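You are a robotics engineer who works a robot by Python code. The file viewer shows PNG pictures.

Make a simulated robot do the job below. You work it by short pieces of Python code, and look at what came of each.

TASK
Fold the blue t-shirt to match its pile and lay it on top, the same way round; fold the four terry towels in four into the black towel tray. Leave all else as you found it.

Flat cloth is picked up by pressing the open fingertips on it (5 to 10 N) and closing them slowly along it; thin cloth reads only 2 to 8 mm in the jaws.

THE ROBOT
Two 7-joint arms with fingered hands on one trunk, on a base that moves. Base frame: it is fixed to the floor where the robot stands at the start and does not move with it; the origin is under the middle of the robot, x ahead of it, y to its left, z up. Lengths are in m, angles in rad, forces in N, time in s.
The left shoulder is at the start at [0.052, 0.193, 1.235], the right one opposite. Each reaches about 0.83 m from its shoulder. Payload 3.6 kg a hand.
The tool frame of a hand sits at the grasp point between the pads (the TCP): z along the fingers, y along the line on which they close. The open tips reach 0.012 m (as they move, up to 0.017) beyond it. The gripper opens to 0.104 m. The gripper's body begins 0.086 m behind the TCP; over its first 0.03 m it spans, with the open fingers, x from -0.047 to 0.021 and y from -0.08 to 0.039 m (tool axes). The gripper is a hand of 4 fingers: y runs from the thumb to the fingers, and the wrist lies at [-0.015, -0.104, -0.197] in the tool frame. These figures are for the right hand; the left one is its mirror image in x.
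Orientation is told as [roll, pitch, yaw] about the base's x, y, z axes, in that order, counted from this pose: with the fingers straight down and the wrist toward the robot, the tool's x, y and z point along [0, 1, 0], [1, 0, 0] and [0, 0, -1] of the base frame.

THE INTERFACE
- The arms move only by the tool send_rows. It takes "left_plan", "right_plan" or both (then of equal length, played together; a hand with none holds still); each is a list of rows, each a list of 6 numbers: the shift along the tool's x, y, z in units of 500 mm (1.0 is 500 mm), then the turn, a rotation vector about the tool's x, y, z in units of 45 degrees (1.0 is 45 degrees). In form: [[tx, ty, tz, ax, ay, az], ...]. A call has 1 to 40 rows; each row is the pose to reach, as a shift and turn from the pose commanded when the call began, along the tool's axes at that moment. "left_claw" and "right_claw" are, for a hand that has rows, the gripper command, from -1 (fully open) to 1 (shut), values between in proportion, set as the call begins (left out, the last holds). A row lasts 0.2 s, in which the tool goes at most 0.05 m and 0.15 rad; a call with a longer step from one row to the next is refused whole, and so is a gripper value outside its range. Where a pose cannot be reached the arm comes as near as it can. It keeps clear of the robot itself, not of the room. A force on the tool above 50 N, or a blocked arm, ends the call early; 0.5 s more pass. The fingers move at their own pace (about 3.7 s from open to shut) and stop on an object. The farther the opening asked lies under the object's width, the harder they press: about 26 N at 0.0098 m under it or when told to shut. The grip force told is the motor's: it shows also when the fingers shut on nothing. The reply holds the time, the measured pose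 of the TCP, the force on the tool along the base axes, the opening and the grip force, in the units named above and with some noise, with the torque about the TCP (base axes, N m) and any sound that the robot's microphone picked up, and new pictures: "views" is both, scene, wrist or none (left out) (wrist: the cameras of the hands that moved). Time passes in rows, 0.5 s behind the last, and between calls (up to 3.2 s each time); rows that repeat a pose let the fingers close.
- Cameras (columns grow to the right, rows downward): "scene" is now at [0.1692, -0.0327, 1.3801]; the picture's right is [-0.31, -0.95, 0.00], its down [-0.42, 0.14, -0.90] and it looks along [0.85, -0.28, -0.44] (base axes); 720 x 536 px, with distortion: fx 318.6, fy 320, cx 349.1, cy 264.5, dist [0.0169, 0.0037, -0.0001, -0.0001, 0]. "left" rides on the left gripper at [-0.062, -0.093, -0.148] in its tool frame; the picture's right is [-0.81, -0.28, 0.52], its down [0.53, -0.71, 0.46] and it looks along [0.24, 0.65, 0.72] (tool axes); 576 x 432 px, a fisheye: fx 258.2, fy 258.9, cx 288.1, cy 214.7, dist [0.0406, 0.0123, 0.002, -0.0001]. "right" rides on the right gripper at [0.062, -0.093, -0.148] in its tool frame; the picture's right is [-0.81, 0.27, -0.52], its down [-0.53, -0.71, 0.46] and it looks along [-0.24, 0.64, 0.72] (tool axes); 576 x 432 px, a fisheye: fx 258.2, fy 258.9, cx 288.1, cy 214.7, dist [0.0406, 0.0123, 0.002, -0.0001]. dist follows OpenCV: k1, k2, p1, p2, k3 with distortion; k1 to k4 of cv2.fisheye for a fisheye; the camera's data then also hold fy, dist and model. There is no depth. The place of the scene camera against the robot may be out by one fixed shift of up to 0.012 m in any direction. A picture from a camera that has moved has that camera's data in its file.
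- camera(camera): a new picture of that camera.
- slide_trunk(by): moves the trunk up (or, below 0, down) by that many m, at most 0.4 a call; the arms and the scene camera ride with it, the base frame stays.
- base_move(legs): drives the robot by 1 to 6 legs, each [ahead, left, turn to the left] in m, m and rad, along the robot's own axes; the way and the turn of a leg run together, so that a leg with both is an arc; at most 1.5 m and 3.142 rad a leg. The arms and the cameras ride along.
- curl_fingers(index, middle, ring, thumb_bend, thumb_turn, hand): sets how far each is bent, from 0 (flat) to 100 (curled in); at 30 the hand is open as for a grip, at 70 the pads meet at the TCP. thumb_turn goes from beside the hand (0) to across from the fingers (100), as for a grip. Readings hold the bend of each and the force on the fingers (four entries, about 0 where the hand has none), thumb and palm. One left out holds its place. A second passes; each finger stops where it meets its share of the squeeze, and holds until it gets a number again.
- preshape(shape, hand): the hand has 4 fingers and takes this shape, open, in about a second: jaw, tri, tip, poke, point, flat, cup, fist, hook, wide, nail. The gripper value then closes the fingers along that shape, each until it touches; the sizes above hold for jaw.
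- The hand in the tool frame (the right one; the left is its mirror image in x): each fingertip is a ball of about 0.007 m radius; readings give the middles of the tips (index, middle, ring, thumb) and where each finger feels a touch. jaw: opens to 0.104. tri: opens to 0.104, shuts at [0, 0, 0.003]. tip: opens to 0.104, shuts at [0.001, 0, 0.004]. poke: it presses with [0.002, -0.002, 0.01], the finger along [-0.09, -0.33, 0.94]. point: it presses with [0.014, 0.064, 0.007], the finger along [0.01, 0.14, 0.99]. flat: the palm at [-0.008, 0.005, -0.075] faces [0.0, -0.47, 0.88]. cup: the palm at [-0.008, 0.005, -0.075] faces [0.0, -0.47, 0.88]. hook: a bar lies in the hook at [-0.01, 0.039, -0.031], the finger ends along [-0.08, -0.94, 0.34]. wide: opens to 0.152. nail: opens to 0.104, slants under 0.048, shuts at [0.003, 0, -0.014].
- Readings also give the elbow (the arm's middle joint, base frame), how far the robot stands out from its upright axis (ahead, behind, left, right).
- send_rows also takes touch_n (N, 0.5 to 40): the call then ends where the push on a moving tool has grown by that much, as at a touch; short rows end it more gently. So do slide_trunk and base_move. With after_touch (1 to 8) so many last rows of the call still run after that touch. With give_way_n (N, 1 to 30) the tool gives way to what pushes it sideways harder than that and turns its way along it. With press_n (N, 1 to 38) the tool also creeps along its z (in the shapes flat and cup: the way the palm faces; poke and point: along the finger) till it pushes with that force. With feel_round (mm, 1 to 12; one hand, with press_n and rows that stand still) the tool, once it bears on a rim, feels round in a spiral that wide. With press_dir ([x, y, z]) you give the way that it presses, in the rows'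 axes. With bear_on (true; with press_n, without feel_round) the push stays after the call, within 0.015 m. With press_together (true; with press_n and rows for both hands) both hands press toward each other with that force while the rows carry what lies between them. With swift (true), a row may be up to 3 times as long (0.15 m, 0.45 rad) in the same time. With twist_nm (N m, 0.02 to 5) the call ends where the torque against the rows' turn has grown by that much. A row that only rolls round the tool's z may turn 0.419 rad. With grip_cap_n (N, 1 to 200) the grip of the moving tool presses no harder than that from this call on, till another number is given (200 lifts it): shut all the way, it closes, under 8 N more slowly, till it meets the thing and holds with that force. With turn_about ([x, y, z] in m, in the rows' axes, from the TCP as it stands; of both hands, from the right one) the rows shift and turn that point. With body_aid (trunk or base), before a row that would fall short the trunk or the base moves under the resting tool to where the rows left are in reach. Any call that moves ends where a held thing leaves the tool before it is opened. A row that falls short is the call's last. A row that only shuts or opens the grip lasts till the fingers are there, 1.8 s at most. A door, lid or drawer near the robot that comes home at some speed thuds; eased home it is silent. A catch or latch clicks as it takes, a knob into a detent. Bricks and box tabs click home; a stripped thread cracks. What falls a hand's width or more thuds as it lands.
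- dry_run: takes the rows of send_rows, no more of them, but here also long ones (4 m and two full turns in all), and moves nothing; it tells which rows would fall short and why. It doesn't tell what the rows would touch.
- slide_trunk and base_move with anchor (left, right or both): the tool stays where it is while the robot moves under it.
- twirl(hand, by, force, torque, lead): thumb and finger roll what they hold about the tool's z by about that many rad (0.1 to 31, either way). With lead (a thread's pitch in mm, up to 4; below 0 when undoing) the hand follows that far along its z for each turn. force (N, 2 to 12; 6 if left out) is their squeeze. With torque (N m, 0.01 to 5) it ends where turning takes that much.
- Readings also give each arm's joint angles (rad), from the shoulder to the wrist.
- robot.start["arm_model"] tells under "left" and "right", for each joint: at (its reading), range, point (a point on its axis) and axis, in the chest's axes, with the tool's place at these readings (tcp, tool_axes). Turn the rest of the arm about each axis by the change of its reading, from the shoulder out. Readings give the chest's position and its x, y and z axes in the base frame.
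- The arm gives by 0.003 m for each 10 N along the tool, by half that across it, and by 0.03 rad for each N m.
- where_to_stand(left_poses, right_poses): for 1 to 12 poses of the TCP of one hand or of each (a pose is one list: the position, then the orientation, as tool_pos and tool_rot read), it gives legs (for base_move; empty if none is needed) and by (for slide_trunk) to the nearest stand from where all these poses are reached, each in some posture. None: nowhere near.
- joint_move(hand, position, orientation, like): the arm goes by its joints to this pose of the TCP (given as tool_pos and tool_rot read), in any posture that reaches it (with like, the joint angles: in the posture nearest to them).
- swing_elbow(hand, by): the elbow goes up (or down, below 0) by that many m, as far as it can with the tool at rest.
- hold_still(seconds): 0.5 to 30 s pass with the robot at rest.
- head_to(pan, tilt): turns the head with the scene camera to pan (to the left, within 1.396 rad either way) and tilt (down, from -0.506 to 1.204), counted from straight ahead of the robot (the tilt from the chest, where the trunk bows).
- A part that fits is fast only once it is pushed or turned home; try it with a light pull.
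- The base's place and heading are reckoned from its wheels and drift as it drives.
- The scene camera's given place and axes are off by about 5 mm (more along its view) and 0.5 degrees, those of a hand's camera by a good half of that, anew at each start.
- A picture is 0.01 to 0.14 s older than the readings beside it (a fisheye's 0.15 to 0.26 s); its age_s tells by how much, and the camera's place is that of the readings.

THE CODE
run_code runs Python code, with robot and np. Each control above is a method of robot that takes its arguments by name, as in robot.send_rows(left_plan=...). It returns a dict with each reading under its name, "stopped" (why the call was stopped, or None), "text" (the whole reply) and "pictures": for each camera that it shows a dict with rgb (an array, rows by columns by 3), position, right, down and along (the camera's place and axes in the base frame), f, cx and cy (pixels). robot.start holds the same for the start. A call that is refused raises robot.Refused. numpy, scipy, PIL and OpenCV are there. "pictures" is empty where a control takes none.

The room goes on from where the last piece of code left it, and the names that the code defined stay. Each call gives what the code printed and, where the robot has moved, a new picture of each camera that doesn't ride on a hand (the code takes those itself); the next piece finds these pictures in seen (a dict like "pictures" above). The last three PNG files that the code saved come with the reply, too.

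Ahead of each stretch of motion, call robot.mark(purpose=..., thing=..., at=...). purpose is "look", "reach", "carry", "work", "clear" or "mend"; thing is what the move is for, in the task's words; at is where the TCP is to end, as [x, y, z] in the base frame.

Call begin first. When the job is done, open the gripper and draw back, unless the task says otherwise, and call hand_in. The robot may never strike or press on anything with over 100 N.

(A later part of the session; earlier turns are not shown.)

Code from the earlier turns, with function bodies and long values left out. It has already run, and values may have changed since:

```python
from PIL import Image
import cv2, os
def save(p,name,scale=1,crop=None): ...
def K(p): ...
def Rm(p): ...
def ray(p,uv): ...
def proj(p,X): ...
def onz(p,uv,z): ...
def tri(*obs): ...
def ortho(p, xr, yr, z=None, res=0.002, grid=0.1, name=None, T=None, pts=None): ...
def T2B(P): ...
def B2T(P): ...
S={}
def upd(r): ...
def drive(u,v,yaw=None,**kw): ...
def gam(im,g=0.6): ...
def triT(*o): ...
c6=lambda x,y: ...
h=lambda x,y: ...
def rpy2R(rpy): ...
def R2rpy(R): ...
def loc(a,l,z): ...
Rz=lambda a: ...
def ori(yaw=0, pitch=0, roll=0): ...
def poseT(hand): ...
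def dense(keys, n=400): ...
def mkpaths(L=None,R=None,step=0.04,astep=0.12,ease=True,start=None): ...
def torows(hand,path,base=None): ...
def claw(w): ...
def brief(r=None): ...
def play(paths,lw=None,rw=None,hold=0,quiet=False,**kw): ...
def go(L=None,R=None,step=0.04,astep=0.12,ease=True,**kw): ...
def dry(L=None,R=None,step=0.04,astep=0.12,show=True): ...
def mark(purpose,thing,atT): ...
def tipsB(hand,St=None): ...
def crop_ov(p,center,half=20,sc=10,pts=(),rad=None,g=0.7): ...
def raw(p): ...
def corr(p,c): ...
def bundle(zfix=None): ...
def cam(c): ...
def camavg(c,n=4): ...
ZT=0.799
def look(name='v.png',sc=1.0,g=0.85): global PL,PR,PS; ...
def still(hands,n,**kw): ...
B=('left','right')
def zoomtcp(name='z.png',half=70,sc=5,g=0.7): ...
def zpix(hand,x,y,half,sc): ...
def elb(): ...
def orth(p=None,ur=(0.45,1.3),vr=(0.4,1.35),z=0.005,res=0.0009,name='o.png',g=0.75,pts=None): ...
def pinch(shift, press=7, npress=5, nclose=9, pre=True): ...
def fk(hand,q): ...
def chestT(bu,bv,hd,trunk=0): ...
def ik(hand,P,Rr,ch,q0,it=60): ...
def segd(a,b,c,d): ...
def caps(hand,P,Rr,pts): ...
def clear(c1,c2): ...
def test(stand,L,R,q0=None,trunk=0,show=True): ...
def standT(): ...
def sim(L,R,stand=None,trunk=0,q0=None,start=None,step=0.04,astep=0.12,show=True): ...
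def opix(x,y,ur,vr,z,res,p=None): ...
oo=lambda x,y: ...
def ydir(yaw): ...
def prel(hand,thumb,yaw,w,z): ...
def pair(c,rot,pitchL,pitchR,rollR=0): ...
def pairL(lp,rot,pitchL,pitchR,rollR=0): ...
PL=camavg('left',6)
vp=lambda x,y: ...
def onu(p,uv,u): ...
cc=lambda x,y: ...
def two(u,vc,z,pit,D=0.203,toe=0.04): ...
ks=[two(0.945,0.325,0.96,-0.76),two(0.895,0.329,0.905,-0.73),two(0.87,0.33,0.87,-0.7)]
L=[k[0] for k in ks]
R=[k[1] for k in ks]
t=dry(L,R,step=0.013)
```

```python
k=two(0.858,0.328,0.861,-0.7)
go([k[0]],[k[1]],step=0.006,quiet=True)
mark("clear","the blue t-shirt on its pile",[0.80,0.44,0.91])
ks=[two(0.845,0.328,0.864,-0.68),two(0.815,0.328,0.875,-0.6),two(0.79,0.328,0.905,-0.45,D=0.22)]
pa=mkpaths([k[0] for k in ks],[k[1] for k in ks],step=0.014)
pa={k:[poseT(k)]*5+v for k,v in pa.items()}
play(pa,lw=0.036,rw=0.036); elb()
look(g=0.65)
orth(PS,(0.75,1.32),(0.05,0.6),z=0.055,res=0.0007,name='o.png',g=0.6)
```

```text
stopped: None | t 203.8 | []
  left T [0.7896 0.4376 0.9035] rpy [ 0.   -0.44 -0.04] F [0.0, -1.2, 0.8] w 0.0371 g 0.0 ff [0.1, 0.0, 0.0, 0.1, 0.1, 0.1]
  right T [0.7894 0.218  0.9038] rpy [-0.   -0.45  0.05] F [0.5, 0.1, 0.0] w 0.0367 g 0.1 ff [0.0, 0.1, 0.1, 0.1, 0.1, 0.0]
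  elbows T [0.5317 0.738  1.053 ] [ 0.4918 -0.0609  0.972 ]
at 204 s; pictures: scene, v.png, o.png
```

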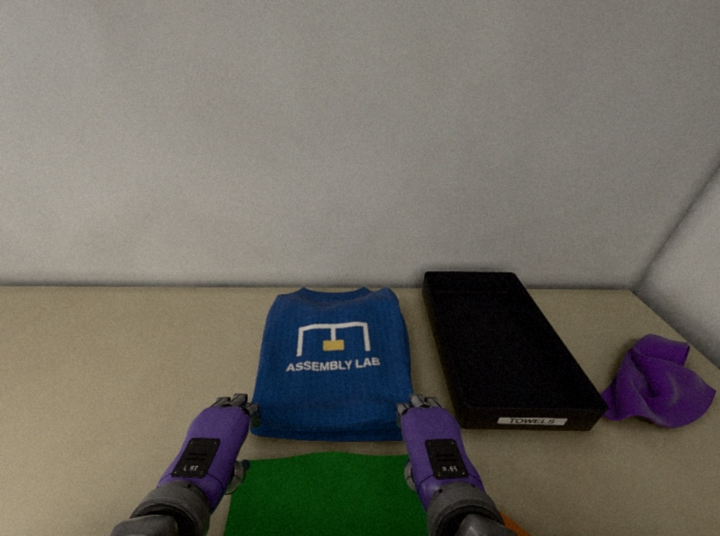

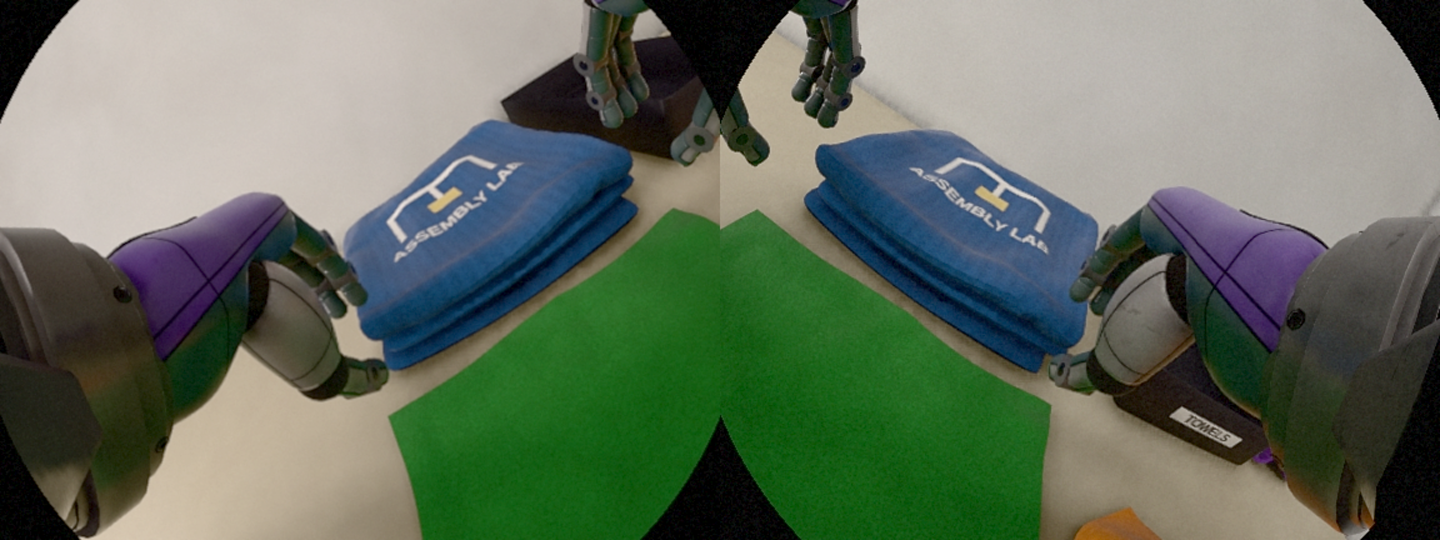

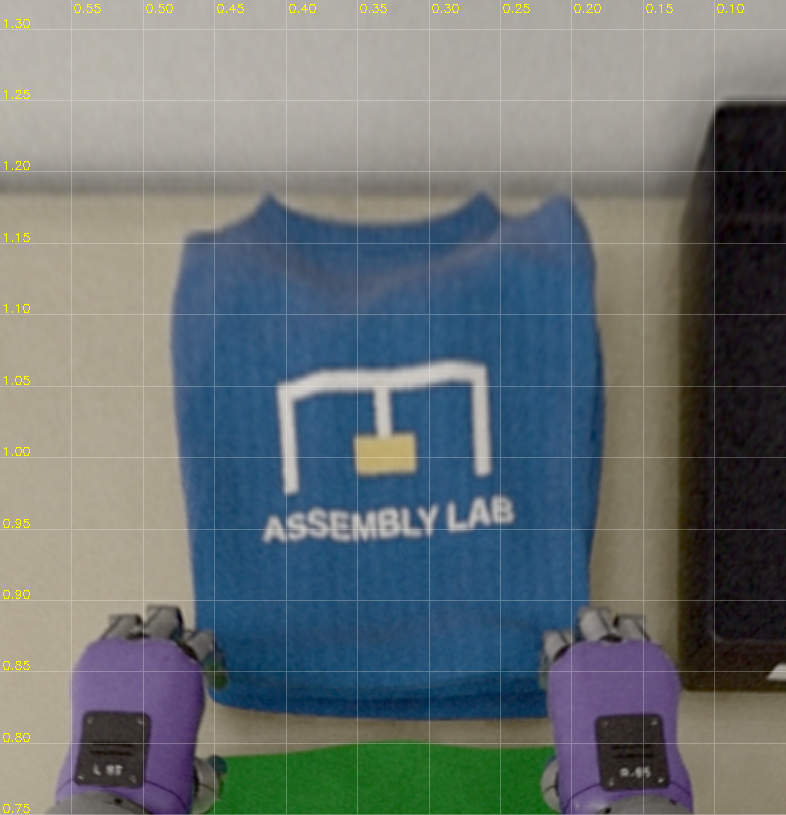

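```python
oo=lambda x,y:opix(x,y,(0.75,1.32),(0.05,0.6),0.055,0.0007)
print('logo',triT((PS,oo(385,453)),(PL,vp(444,200)),(PR,vp(992,198))))
print('bar L',triT((PS,oo(280,386)),(PL,vp(387,222)),(PR,vp(953,157))))
print('bar R',triT((PS,oo(484,367)),(PL,vp(468,156)),(PR,vp(1048,205))))
print('A',triT((PS,oo(266,540)),(PL,vp(394,262)),(PR,vp(909,170))))
a=cv2.resize(gam(PL['rgb'][70:310,250:530],0.55),None,fx=2.6,fy=2.6,interpolation=cv2.INTER_CUBIC)
b=cv2.resize(gam(PR['rgb'][70:310,46:326],0.55),None,fx=2.6,fy=2.6,interpolation=cv2.INTER_CUBIC)
Image.fromarray(np.hstack([a,b])).save('z.png')
save(gam(PS['rgb'],0.5),'s.png',6,crop=(240,275,430,450))
```

```text
logo (array([1.0011, 0.3306, 0.8562]), [[-0.1, -0.1], [0.2, -0.4], [-0.3, 0.1]])
bar L (array([1.0412, 0.4055, 0.8598]), [[-1.5, 1.1], [-0.6, 0.8], [3.2, 0.5]])
bar R (array([1.0433, 0.2667, 0.874 ]), [[-1.9, 0.1], [-0.8, -1.8], [0.6, 2.6]])
A (array([0.9433, 0.4154, 0.8525]), [[-0.7, -0.1], [1.3, 0.0], [0.2, -0.5]])
at 204 s; pictures: z.png, s.png
```

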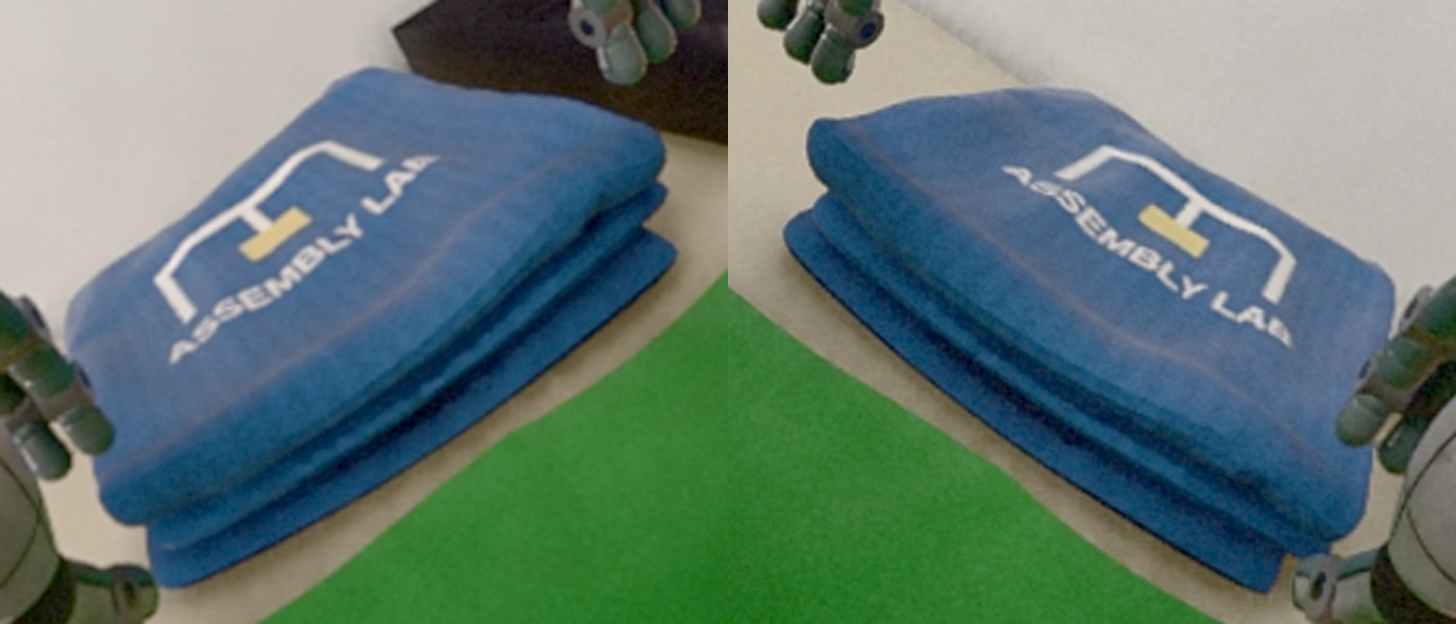

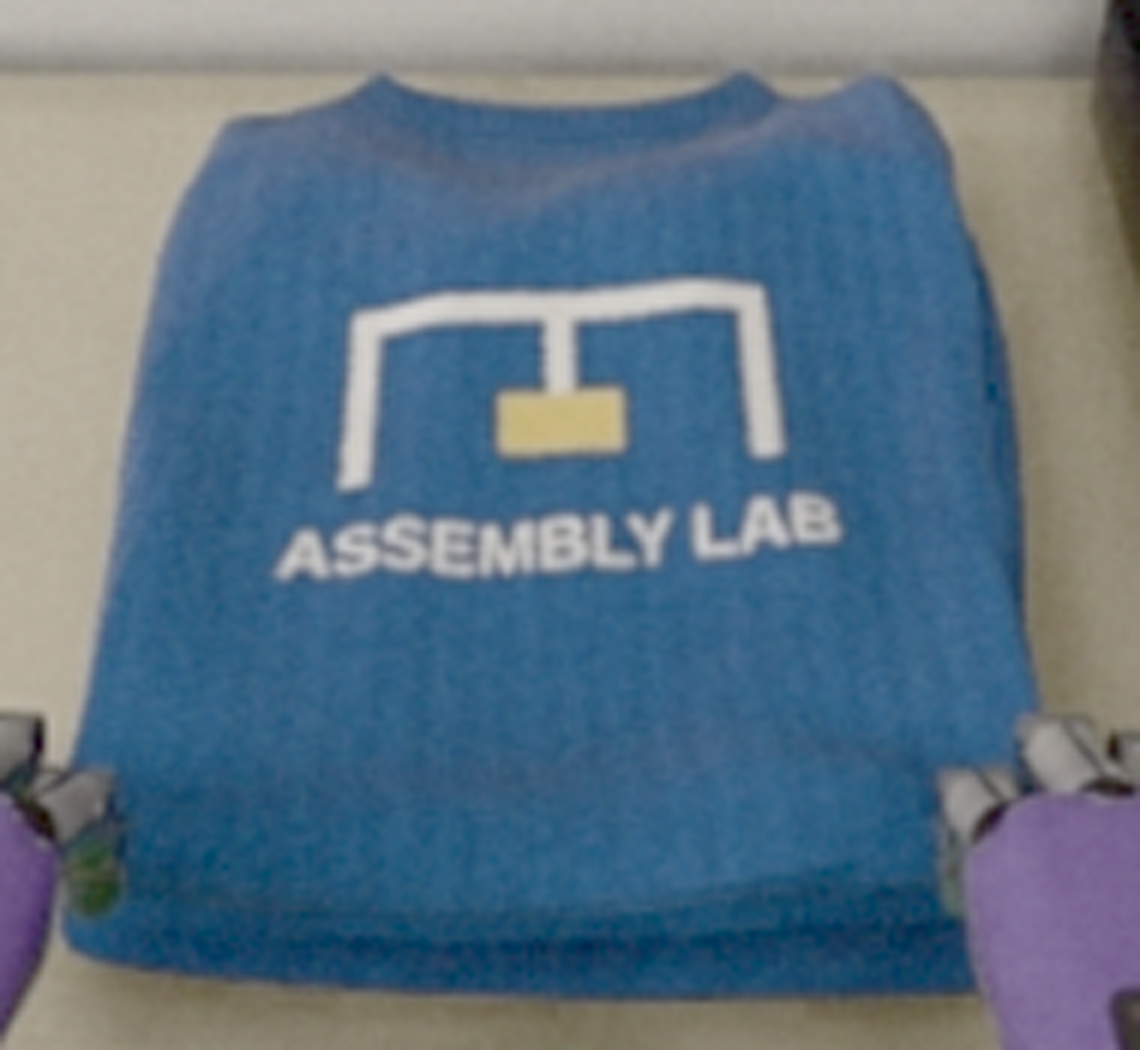

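```python
mark("reach","the green towel",[0.63,0.44,0.9])
upd(robot.head_to(pan=0,tilt=0.98))
r=drive(0.25,0.30); brief(r); elb()
look(g=0.75)
orth(PS,(0.42,1.0),(-0.3,0.65),z=0.004,res=0.0008,name='o.png',g=0.7)
```

```text
leg [-0.16   0.001  0.001] stopped None now T [0.2542 0.2972] 0.273
stopped: None | t 206.8 | []
  left T [0.6282 0.4375 0.9037] rpy [ 0.   -0.44 -0.05] F [-0.4, -0.9, 0.8] w 0.0371 g 0.0 ff [0.0, 0.1, 0.1, 0.0, 0.0, 0.0]
  right T [0.6278 0.2177 0.9041] rpy [-0.   -0.45  0.05] F [0.5, 0.2, 0.1] w 0.0367 g 0.0 ff [0.1, 0.1, 0.0, 0.0, 0.0, 0.0]
  elbows T [0.3708 0.7384 1.053 ] [ 0.3309 -0.0604  0.9719]
at 207 s; pictures: scene, v.png, o.png
```

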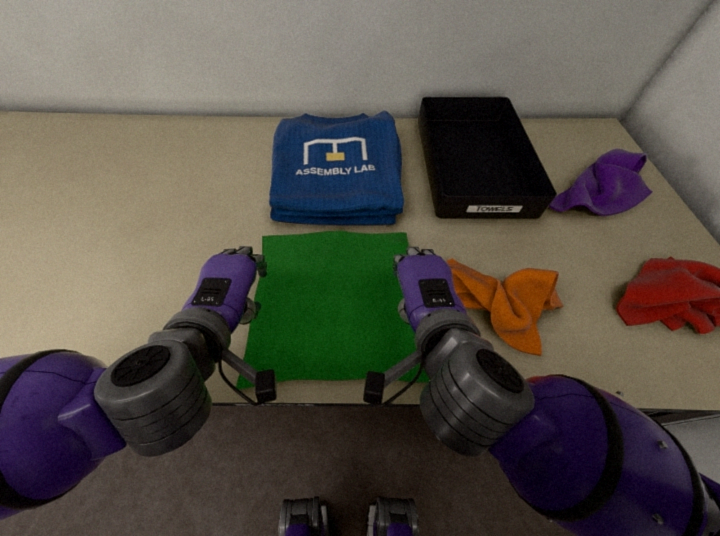

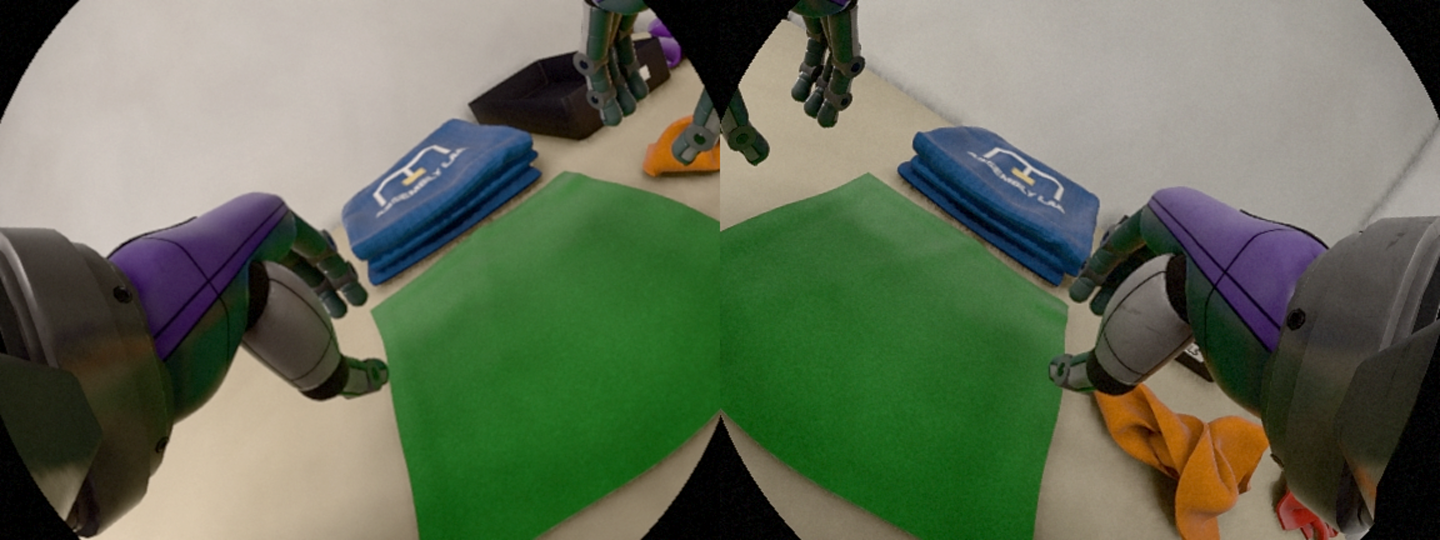

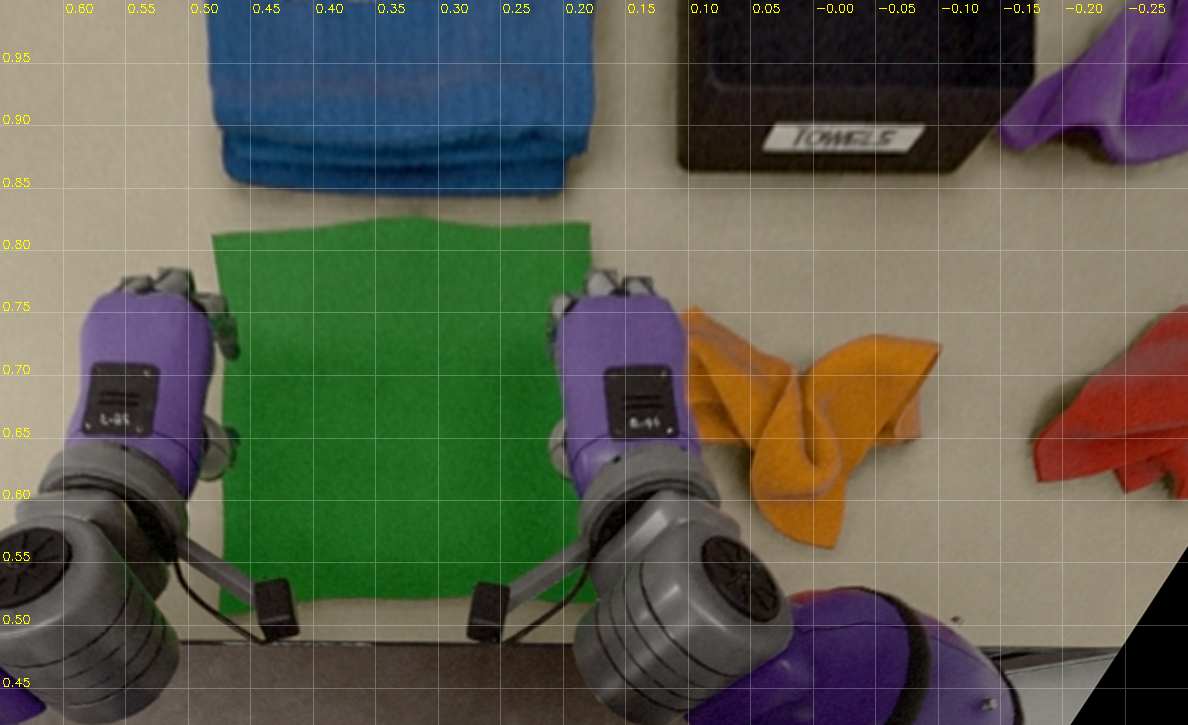

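```python
O0=ori(0,-0.03)
mark("reach","the green towel",[0.664,0.443,0.814])
L=[([0.66,0.443,0.85],ori(0,-0.08)),([0.664,0.443,0.821],O0)]; R=[([0.666,0.203,0.85],ori(0,-0.08)),([0.670,0.203,0.821],O0)]
t=dry(L,R,step=0.025)
if 'every row' in t:
    go(L,R,step=0.025,astep=0.09,lw=0.045,rw=0.045); elb()
    pinch({'left':[0,0,0],'right':[0,0,0]},nclose=10,press=7)
    print(S['left_fingertips'],S['right_fingertips'])
    look(g=0.75); zoomtcp(half=100,sc=3.5,g=0.7)
    orth(PS,(0.45,0.9),(0.05,0.6),z=0.004,res=0.0007,name='o.png',g=0.7)
```

```text
6 rows: every row is in reach
stopped: None | t 208.7 | []
  left T [0.6634 0.4429 0.8208] rpy [-0.   -0.03  0.  ] F [0.1, 0.0, 0.2] w 0.045 g 0.0 ff [0.0, 0.1, 0.0, 0.0, 0.1, 0.0]
  right T [0.6696 0.2034 0.8207] rpy [ 0.   -0.03  0.  ] F [0.2, 0.0, -0.3] w 0.0439 g 0.1 ff [0.0, 0.0, 0.0, 0.0, 0.0, 0.0]
  elbows T [0.4174 0.7118 1.044 ] [ 0.3876 -0.04    0.971 ]
stopped: None | t 210.2 | []
  left T [0.6638 0.4423 0.8147] rpy [-0.   -0.03  0.  ] F [-0.3, -0.2, 7.8] w 0.045 g 0.0 ff [0.0, 0.1, 0.0, 0.0, 0.0, 0.0]
  right T [0.6701 0.2027 0.8147] rpy [ 0.   -0.03  0.  ] F [0.4, -0.3, 8.2] w 0.0454 g 0.0 ff [0.1, 0.1, 0.1, 0.0, 0.0, 0.0]
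stopped: None | t 214.7 | []
  left T [0.6642 0.4423 0.8151] rpy [-0.   -0.03  0.  ] F [-0.8, -0.4, 6.9] w 0.0 g 25.9 ff [0.0, 0.1, 0.0, 0.1, 0.0, 0.0]
  right T [0.6707 0.2035 0.8164] rpy [ 0.   -0.03  0.  ] F [1.0, 1.0, 7.6] w 0.0 g 26.5 ff [0.1, 0.0, 0.0, 0.0, 0.0, 0.0]
[[-0.0071, 0.0005, 0.0027], [0.0087, -0.0011, 0.0024], [0.0272, 0.0003, 0.0004], [-0.0007, -0.014, 0.0018]] [[0.0057, 0.003, 0.004], [-0.0118, -0.0009, 0.0039], [-0.0268, 0.0004, 0.0002], [0.0006, -0.0105, 0.003]]
at 215 s; pictures: scene, v.png, z.png, o.png
```

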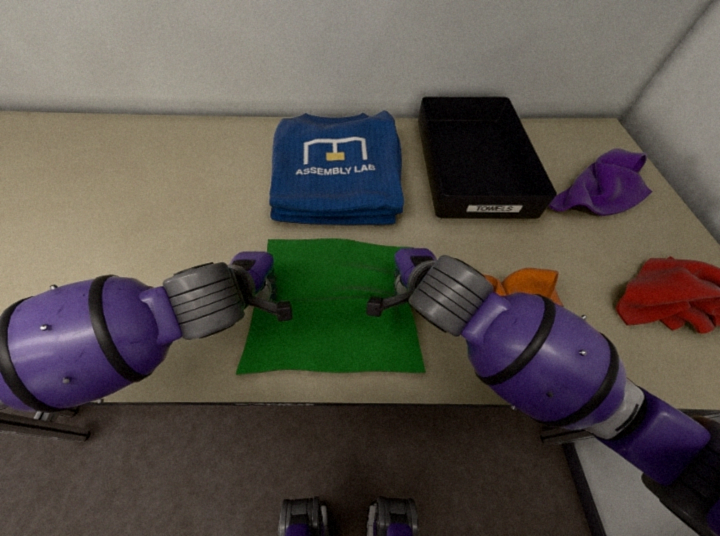

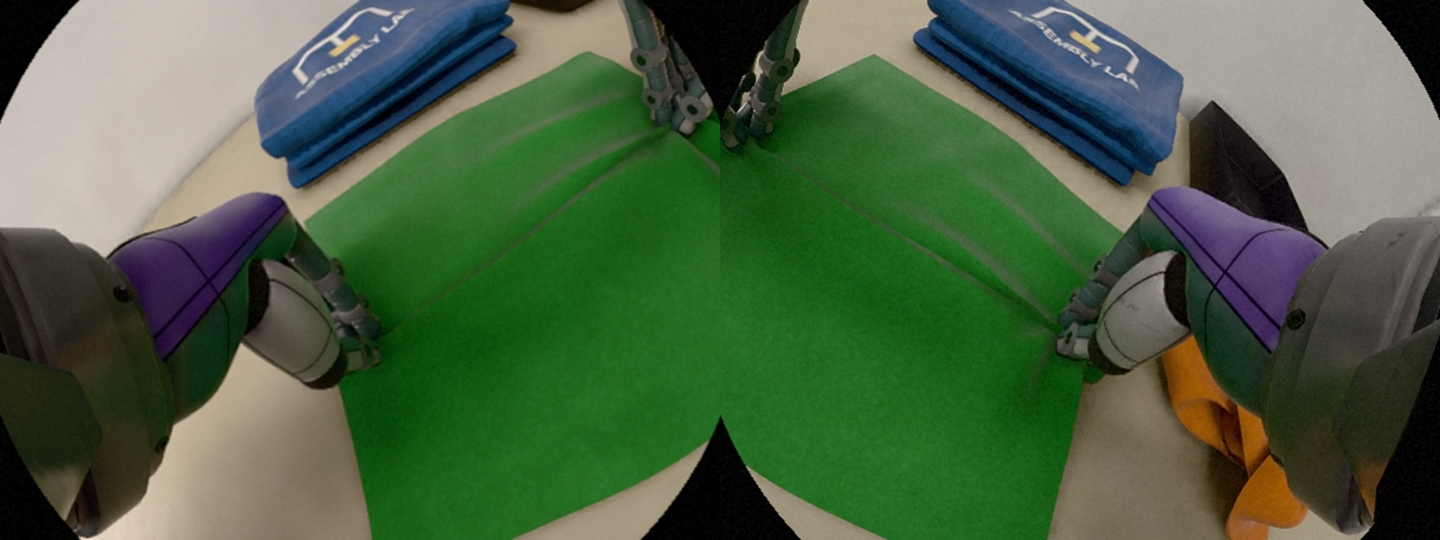

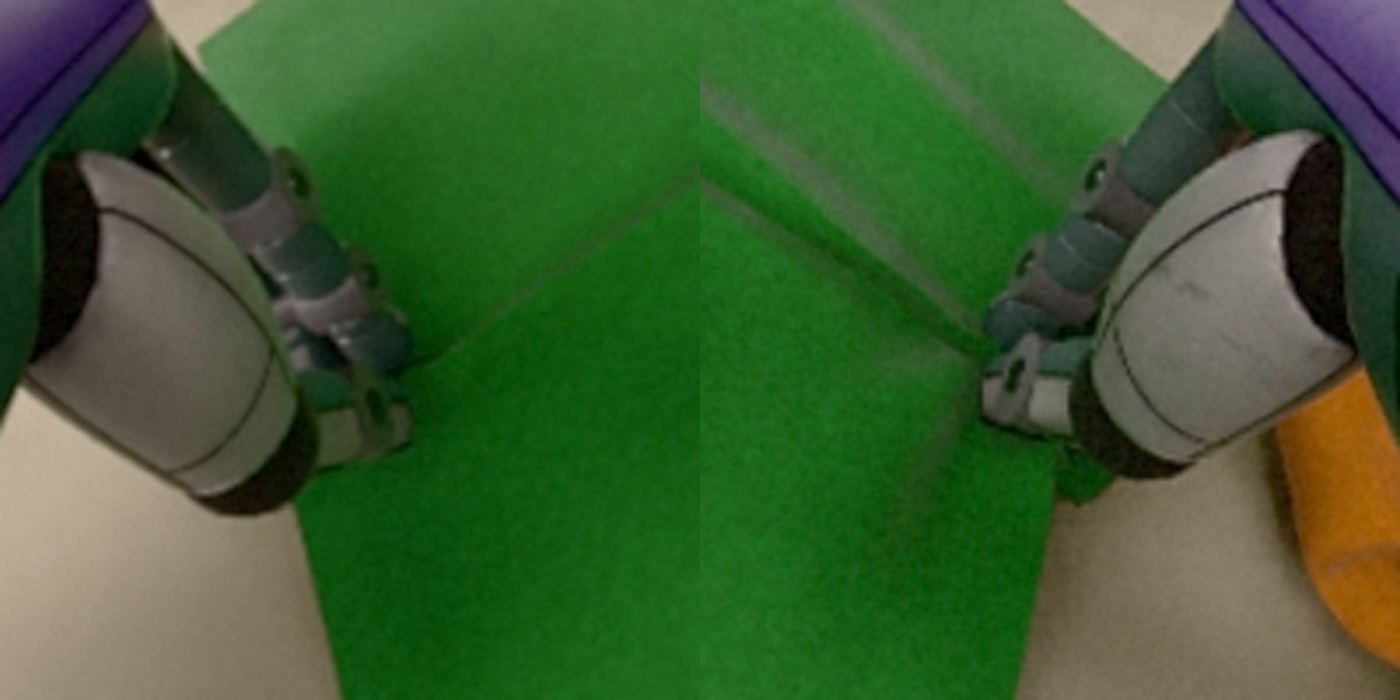

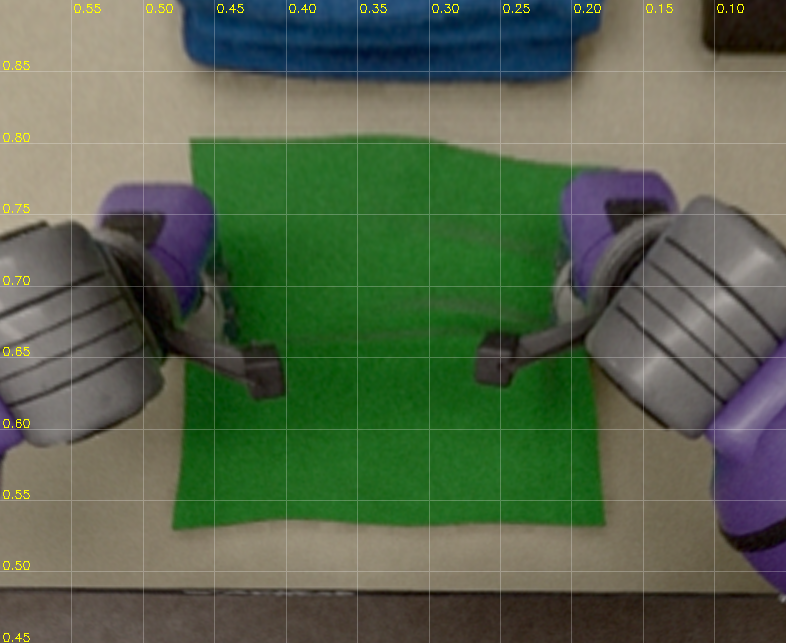

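```python
mark("mend","the green towel",[0.60,0.445,0.85])
r=still(B,7,left_claw=claw(0.036),right_claw=claw(0.036),press_n=2)
go([([0.66,0.443,0.832],O0),([0.60,0.447,0.85],O0)],[([0.666,0.203,0.832],O0),([0.60,0.20,0.85],O0)],step=0.02)
look(g=0.75)
a=orth(PS,(0.45,0.9),(0.1,0.55),z=0.004,res=0.0007,name=None,g=0.7)
b=orth(PL,(0.45,0.9),(0.1,0.55),z=0.004,res=0.0007,name=None,g=0.7)
Image.fromarray(np.hstack([a,b])).save('o.png')
```

```text
stopped: None | t 217.2 | []
  left T [0.664  0.4424 0.8145] rpy [-0.   -0.03  0.  ] F [0.1, -0.3, 4.1] w 0.0209 g 0.9 ff [0.1, 0.0, 0.1, 0.0, 0.1, 0.1]
  right T [0.6703 0.2029 0.8135] rpy [-0.   -0.03  0.  ] F [0.8, 0.4, 3.9] w 0.0212 g 1.3 ff [0.1, 0.0, 0.1, 0.0, 0.1, 0.1]
stopped: None | t 218.9 | []
  left T [0.6001 0.4473 0.8482] rpy [ 0.01 -0.03  0.  ] F [0.5, -0.5, 0.2] w 0.036 g 0.1 ff [0.0, 0.0, 0.0, 0.0, 0.2, 0.0]
  right T [0.5996 0.2002 0.8487] rpy [ 0.   -0.03 -0.  ] F [0.6, 0.0, -0.1] w 0.0356 g 0.1 ff [0.1, 0.0, 0.1, 0.1, 0.1, 0.0]
at 219 s; pictures: scene, v.png, o.png
```

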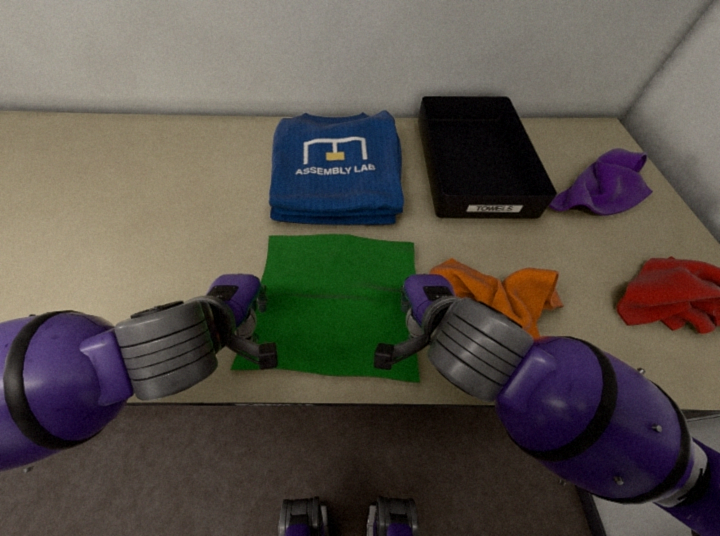

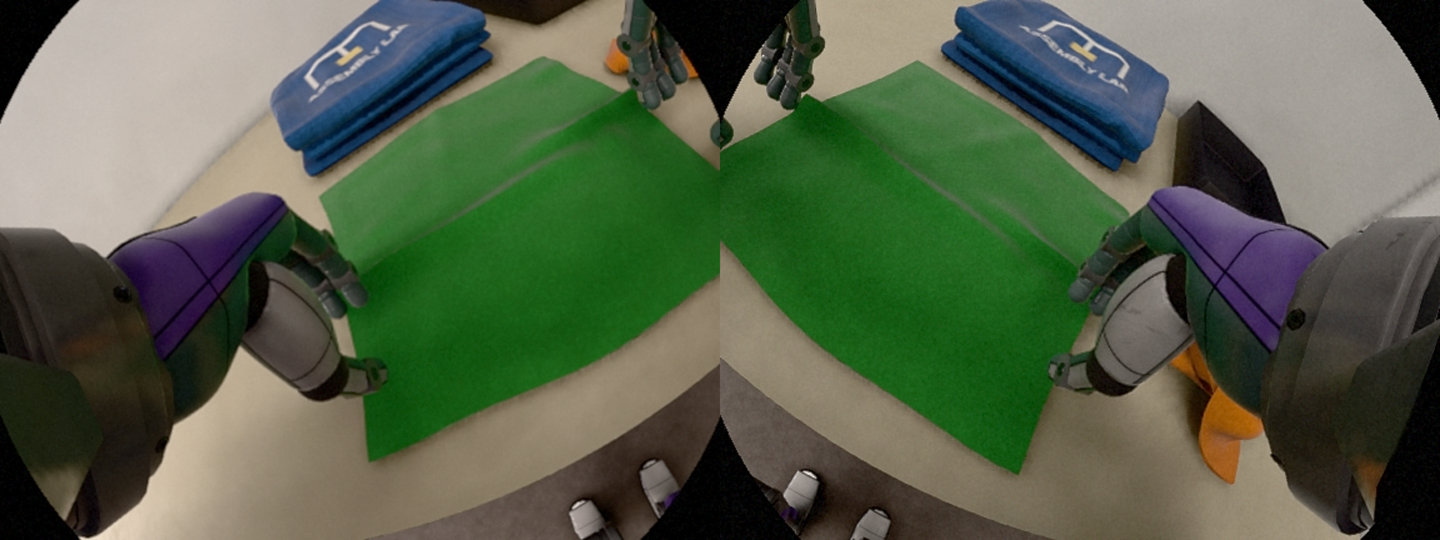

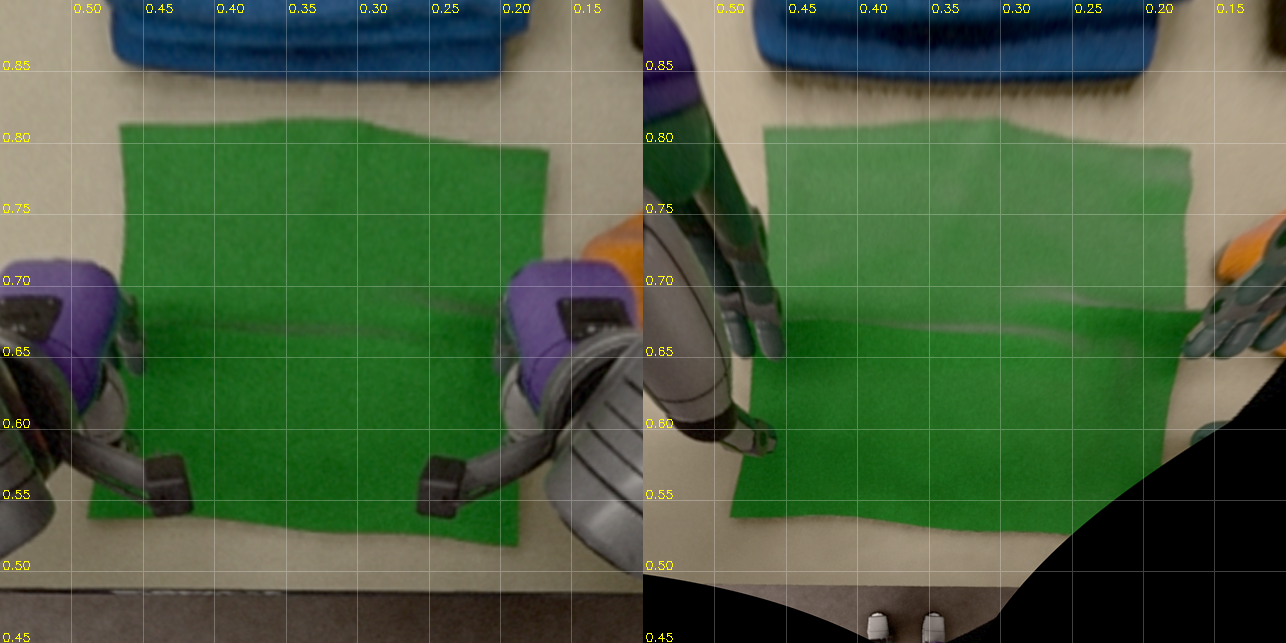

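```python
O1=ori(-0.06,-0.04)
mark("reach","near corners of the green towel",[0.56,0.461,0.814])
go([([0.565,0.46,0.835],O1),([0.561,0.461,0.821],O1)],[([0.548,0.212,0.835],O1),([0.542,0.213,0.821],O1)],step=0.018,lw=0.027,rw=0.027,quiet=True)
pinch({'left':[0,0,0],'right':[0,0,0]},nclose=7,press=7,npress=4)
print(S['left_fingertips'],S['right_fingertips'])
mark("work","fold the green towel in half",[0.762,0.44,0.83])
go([([0.567,0.46,0.84],O1),([0.59,0.457,0.875],ori(-0.06,0.05))],[([0.548,0.212,0.84],O1),([0.571,0.209,0.875],ori(-0.06,0.05))],step=0.016)
look(g=0.75); zoomtcp(half=100,sc=3.5,g=0.7)
```

```text
stopped: None | t 221.7 | []
  left T [0.5607 0.4609 0.8146] rpy [-0.   -0.04 -0.06] F [-0.6, -0.2, 9.0] w 0.0281 g 3.3 ff [0.1, 0.1, 0.0, 0.1, 0.1, 0.0]
  right T [0.5422 0.2134 0.8139] rpy [ 0.01 -0.04 -0.06] F [-0.7, 0.4, 9.4] w 0.0281 g 0.0 ff [0.0, 0.0, 0.0, 0.0, 0.1, 0.0]
stopped: None | t 224.8 | []
  left T [0.5614 0.4601 0.8139] rpy [-0.   -0.04 -0.06] F [0.9, -1.2, 7.4] w 0.0029 g 26.2 ff [0.1, 0.0, 0.0, 0.0, 0.0, 0.0]
  right T [0.5425 0.2139 0.8133] rpy [ 0.01 -0.04 -0.06] F [-0.7, 1.3, 6.8] w 0.0 g 26.3 ff [0.1, 0.0, 0.0, 0.0, 0.1, 0.0]
[[-0.0101, 0.0024, 0.0018], [0.0114, 0.0096, 0.0032], [0.0277, 0.0028, 0.0002], [-0.0014, 0.0051, -0.0023]] [[0.0064, 0.0021, 0.0042], [-0.0097, 0.002, 0.0018], [-0.0279, -0.0009, 0.0], [-0.0018, -0.0001, 0.0011]]
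stopped: None | t 226.5 | []
  left T [0.5897 0.4578 0.8727] rpy [ 0.    0.05 -0.06] F [0.1, 0.2, 0.1] w 0.0014 g 25.8 ff [0.0, 0.0, 0.0, 0.0, 0.0, 0.0]
  right T [0.5715 0.2084 0.8719] rpy [-0.01  0.05 -0.06] F [0.1, -0.1, -0.3] w 0.0 g 2.6 ff [0.1, 0.1, 0.0, 0.1, 0.0, 0.0]
at 226 s; pictures: scene, v.png, z.png
```

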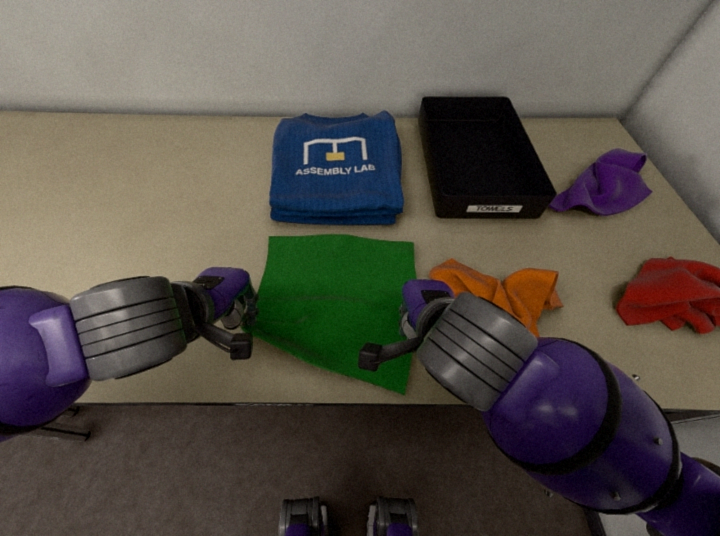

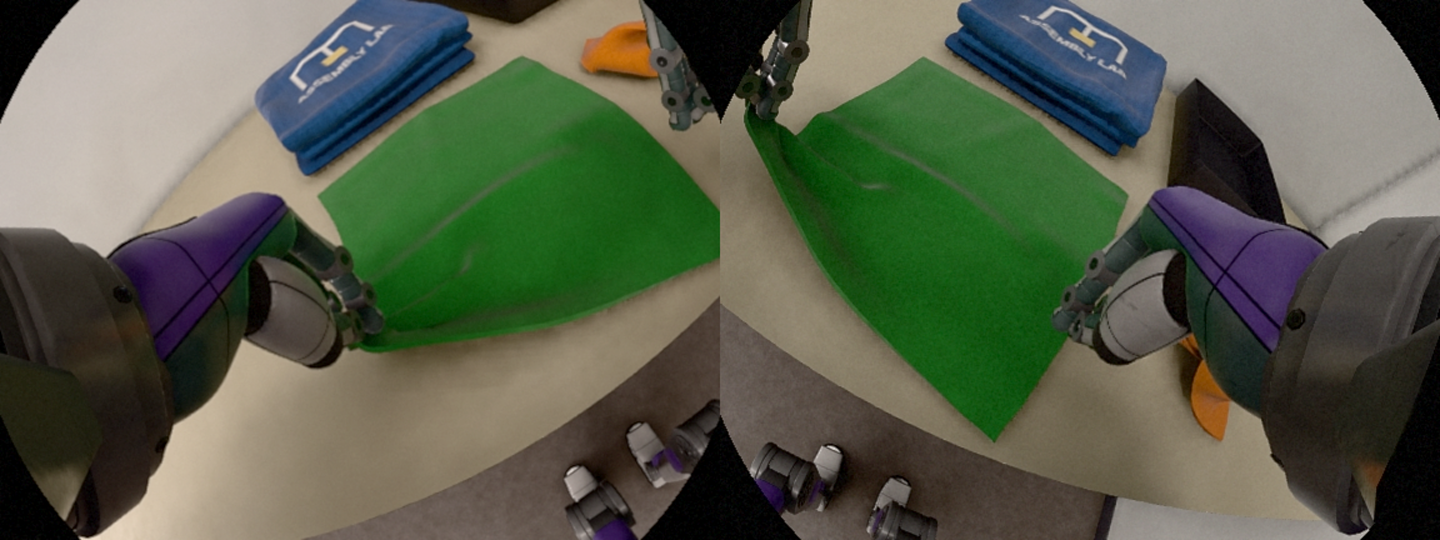

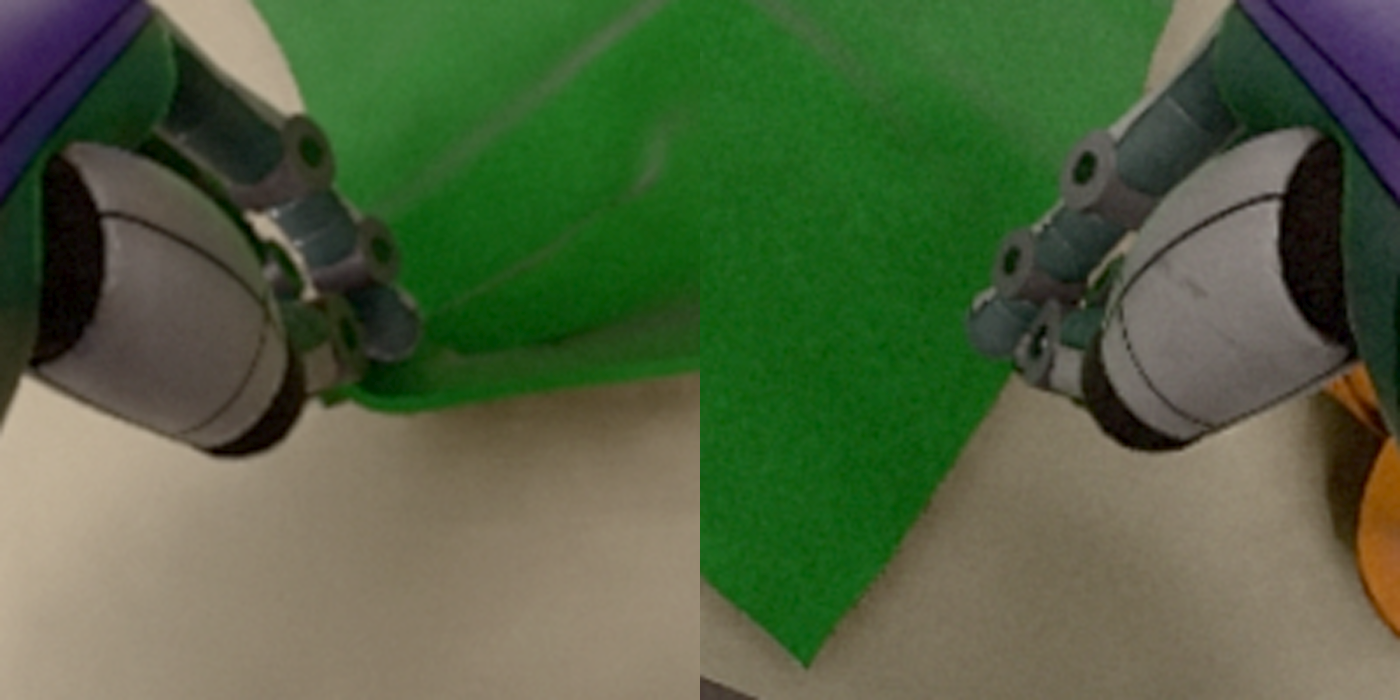

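```python
def pT(p,uv,z=0.003): return B2T(onz(p,uv,ZT+z))
print(pT(PR,[vp(993,441),vp(900,352),vp(1050,362)]), pT(PS,[(405,393),(414,242),(269,236)]))
orth(PR,(0.45,0.85),(0.1,0.55),z=0.004,res=0.0007,name='o.png',g=0.7);
```

```text
[[0.5006 0.214  0.802 ]
 [0.5281 0.2941 0.802 ]
 [0.5707 0.1932 0.802 ]] [[0.5013 0.2117 0.802 ]
 [0.7965 0.1638 0.802 ]
 [0.8121 0.4662 0.802 ]]
at 226 s; pictures: o.png
```

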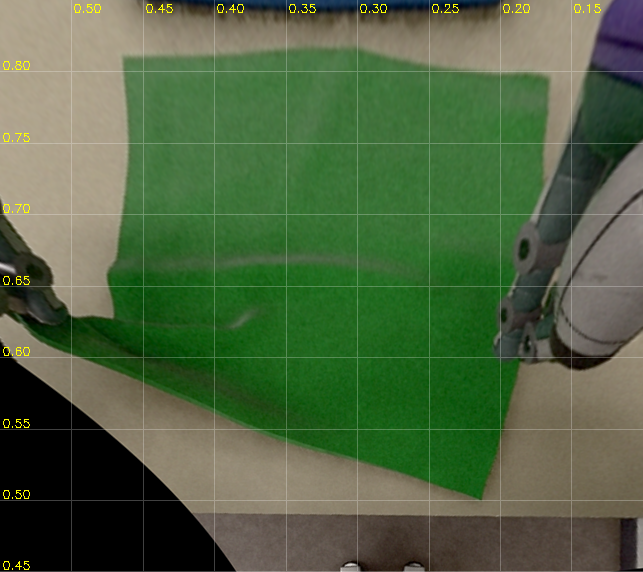

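```python
def tdir(yaw): return np.array([-np.sin(yaw),np.cos(yaw),0])
yw=-0.28; O2=ori(yw,-0.025)
g=np.array([0.5006,0.213,0.821])+ydir(yw)*(0.008+0.024)+tdir(yw)*0.025
mark("mend","near right corner of the green towel",list(g))
go(None,[(g+[0.005,0,0.02],O2),(g,O2)],step=0.01,rw=0.034,quiet=True)
pinch({'right':[0,0,0]},nclose=8,press=6,npress=4)
print(S['right_fingertips'])
mark("work","fold the green towel in half",[0.745,0.19,0.83])
go(None,[(g+[0.006,-0.003,0.02],O2),([0.571,0.209,0.875],ori(-0.1,0.05))],step=0.016)
look(g=0.75); zoomtcp(half=100,sc=3.5,g=0.7)
```

```text
stopped: None | t 229.4 | []
  left T [0.5894 0.4576 0.8727] rpy [ 0.    0.05 -0.06] F [0.2, -0.1, 0.1] w 0.0014 g 26.2 ff [0.0, 0.0, 0.0, 0.0, 0.1, 0.0]
  right T [0.5381 0.2288 0.8143] rpy [ 0.01 -0.02 -0.27] F [0.1, -0.6, 5.9] w 0.0349 g 0.0 ff [0.0, 0.1, 0.0, 0.0, 0.0, 0.1]
stopped: None | t 233.0 | []
  left T [0.5893 0.4577 0.8726] rpy [ 0.    0.05 -0.06] F [0.1, -0.1, 0.3] w 0.0014 g 26.2 ff [0.0, 0.1, 0.1, 0.0, 0.1, 0.0]
  right T [0.5383 0.2287 0.8149] rpy [ 0.01 -0.03 -0.28] F [-0.5, 0.0, 5.8] w 0.0 g 25.5 ff [0.0, 0.1, 0.0, 0.1, 0.0, 0.0]
[[0.0066, 0.0061, 0.005], [-0.0105, 0.0049, 0.0045], [-0.0285, -0.001, 0.0003], [-0.0006, -0.0082, 0.0043]]
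stopped: None | t 234.7 | []
  left T [0.5895 0.4575 0.8726] rpy [ 0.    0.05 -0.06] F [0.4, -0.7, 0.0] w 0.0014 g 26.1 ff [0.0, 0.1, 0.0, 0.1, 0.0, 0.0]
  right T [0.5707 0.2091 0.8729] rpy [-0.01  0.05 -0.11] F [0.1, 1.1, -0.3] w 0.0 g 26.3 ff [0.0, 0.1, 0.1, 0.1, 0.0, 0.0]
at 235 s; pictures: scene, v.png, z.png
```

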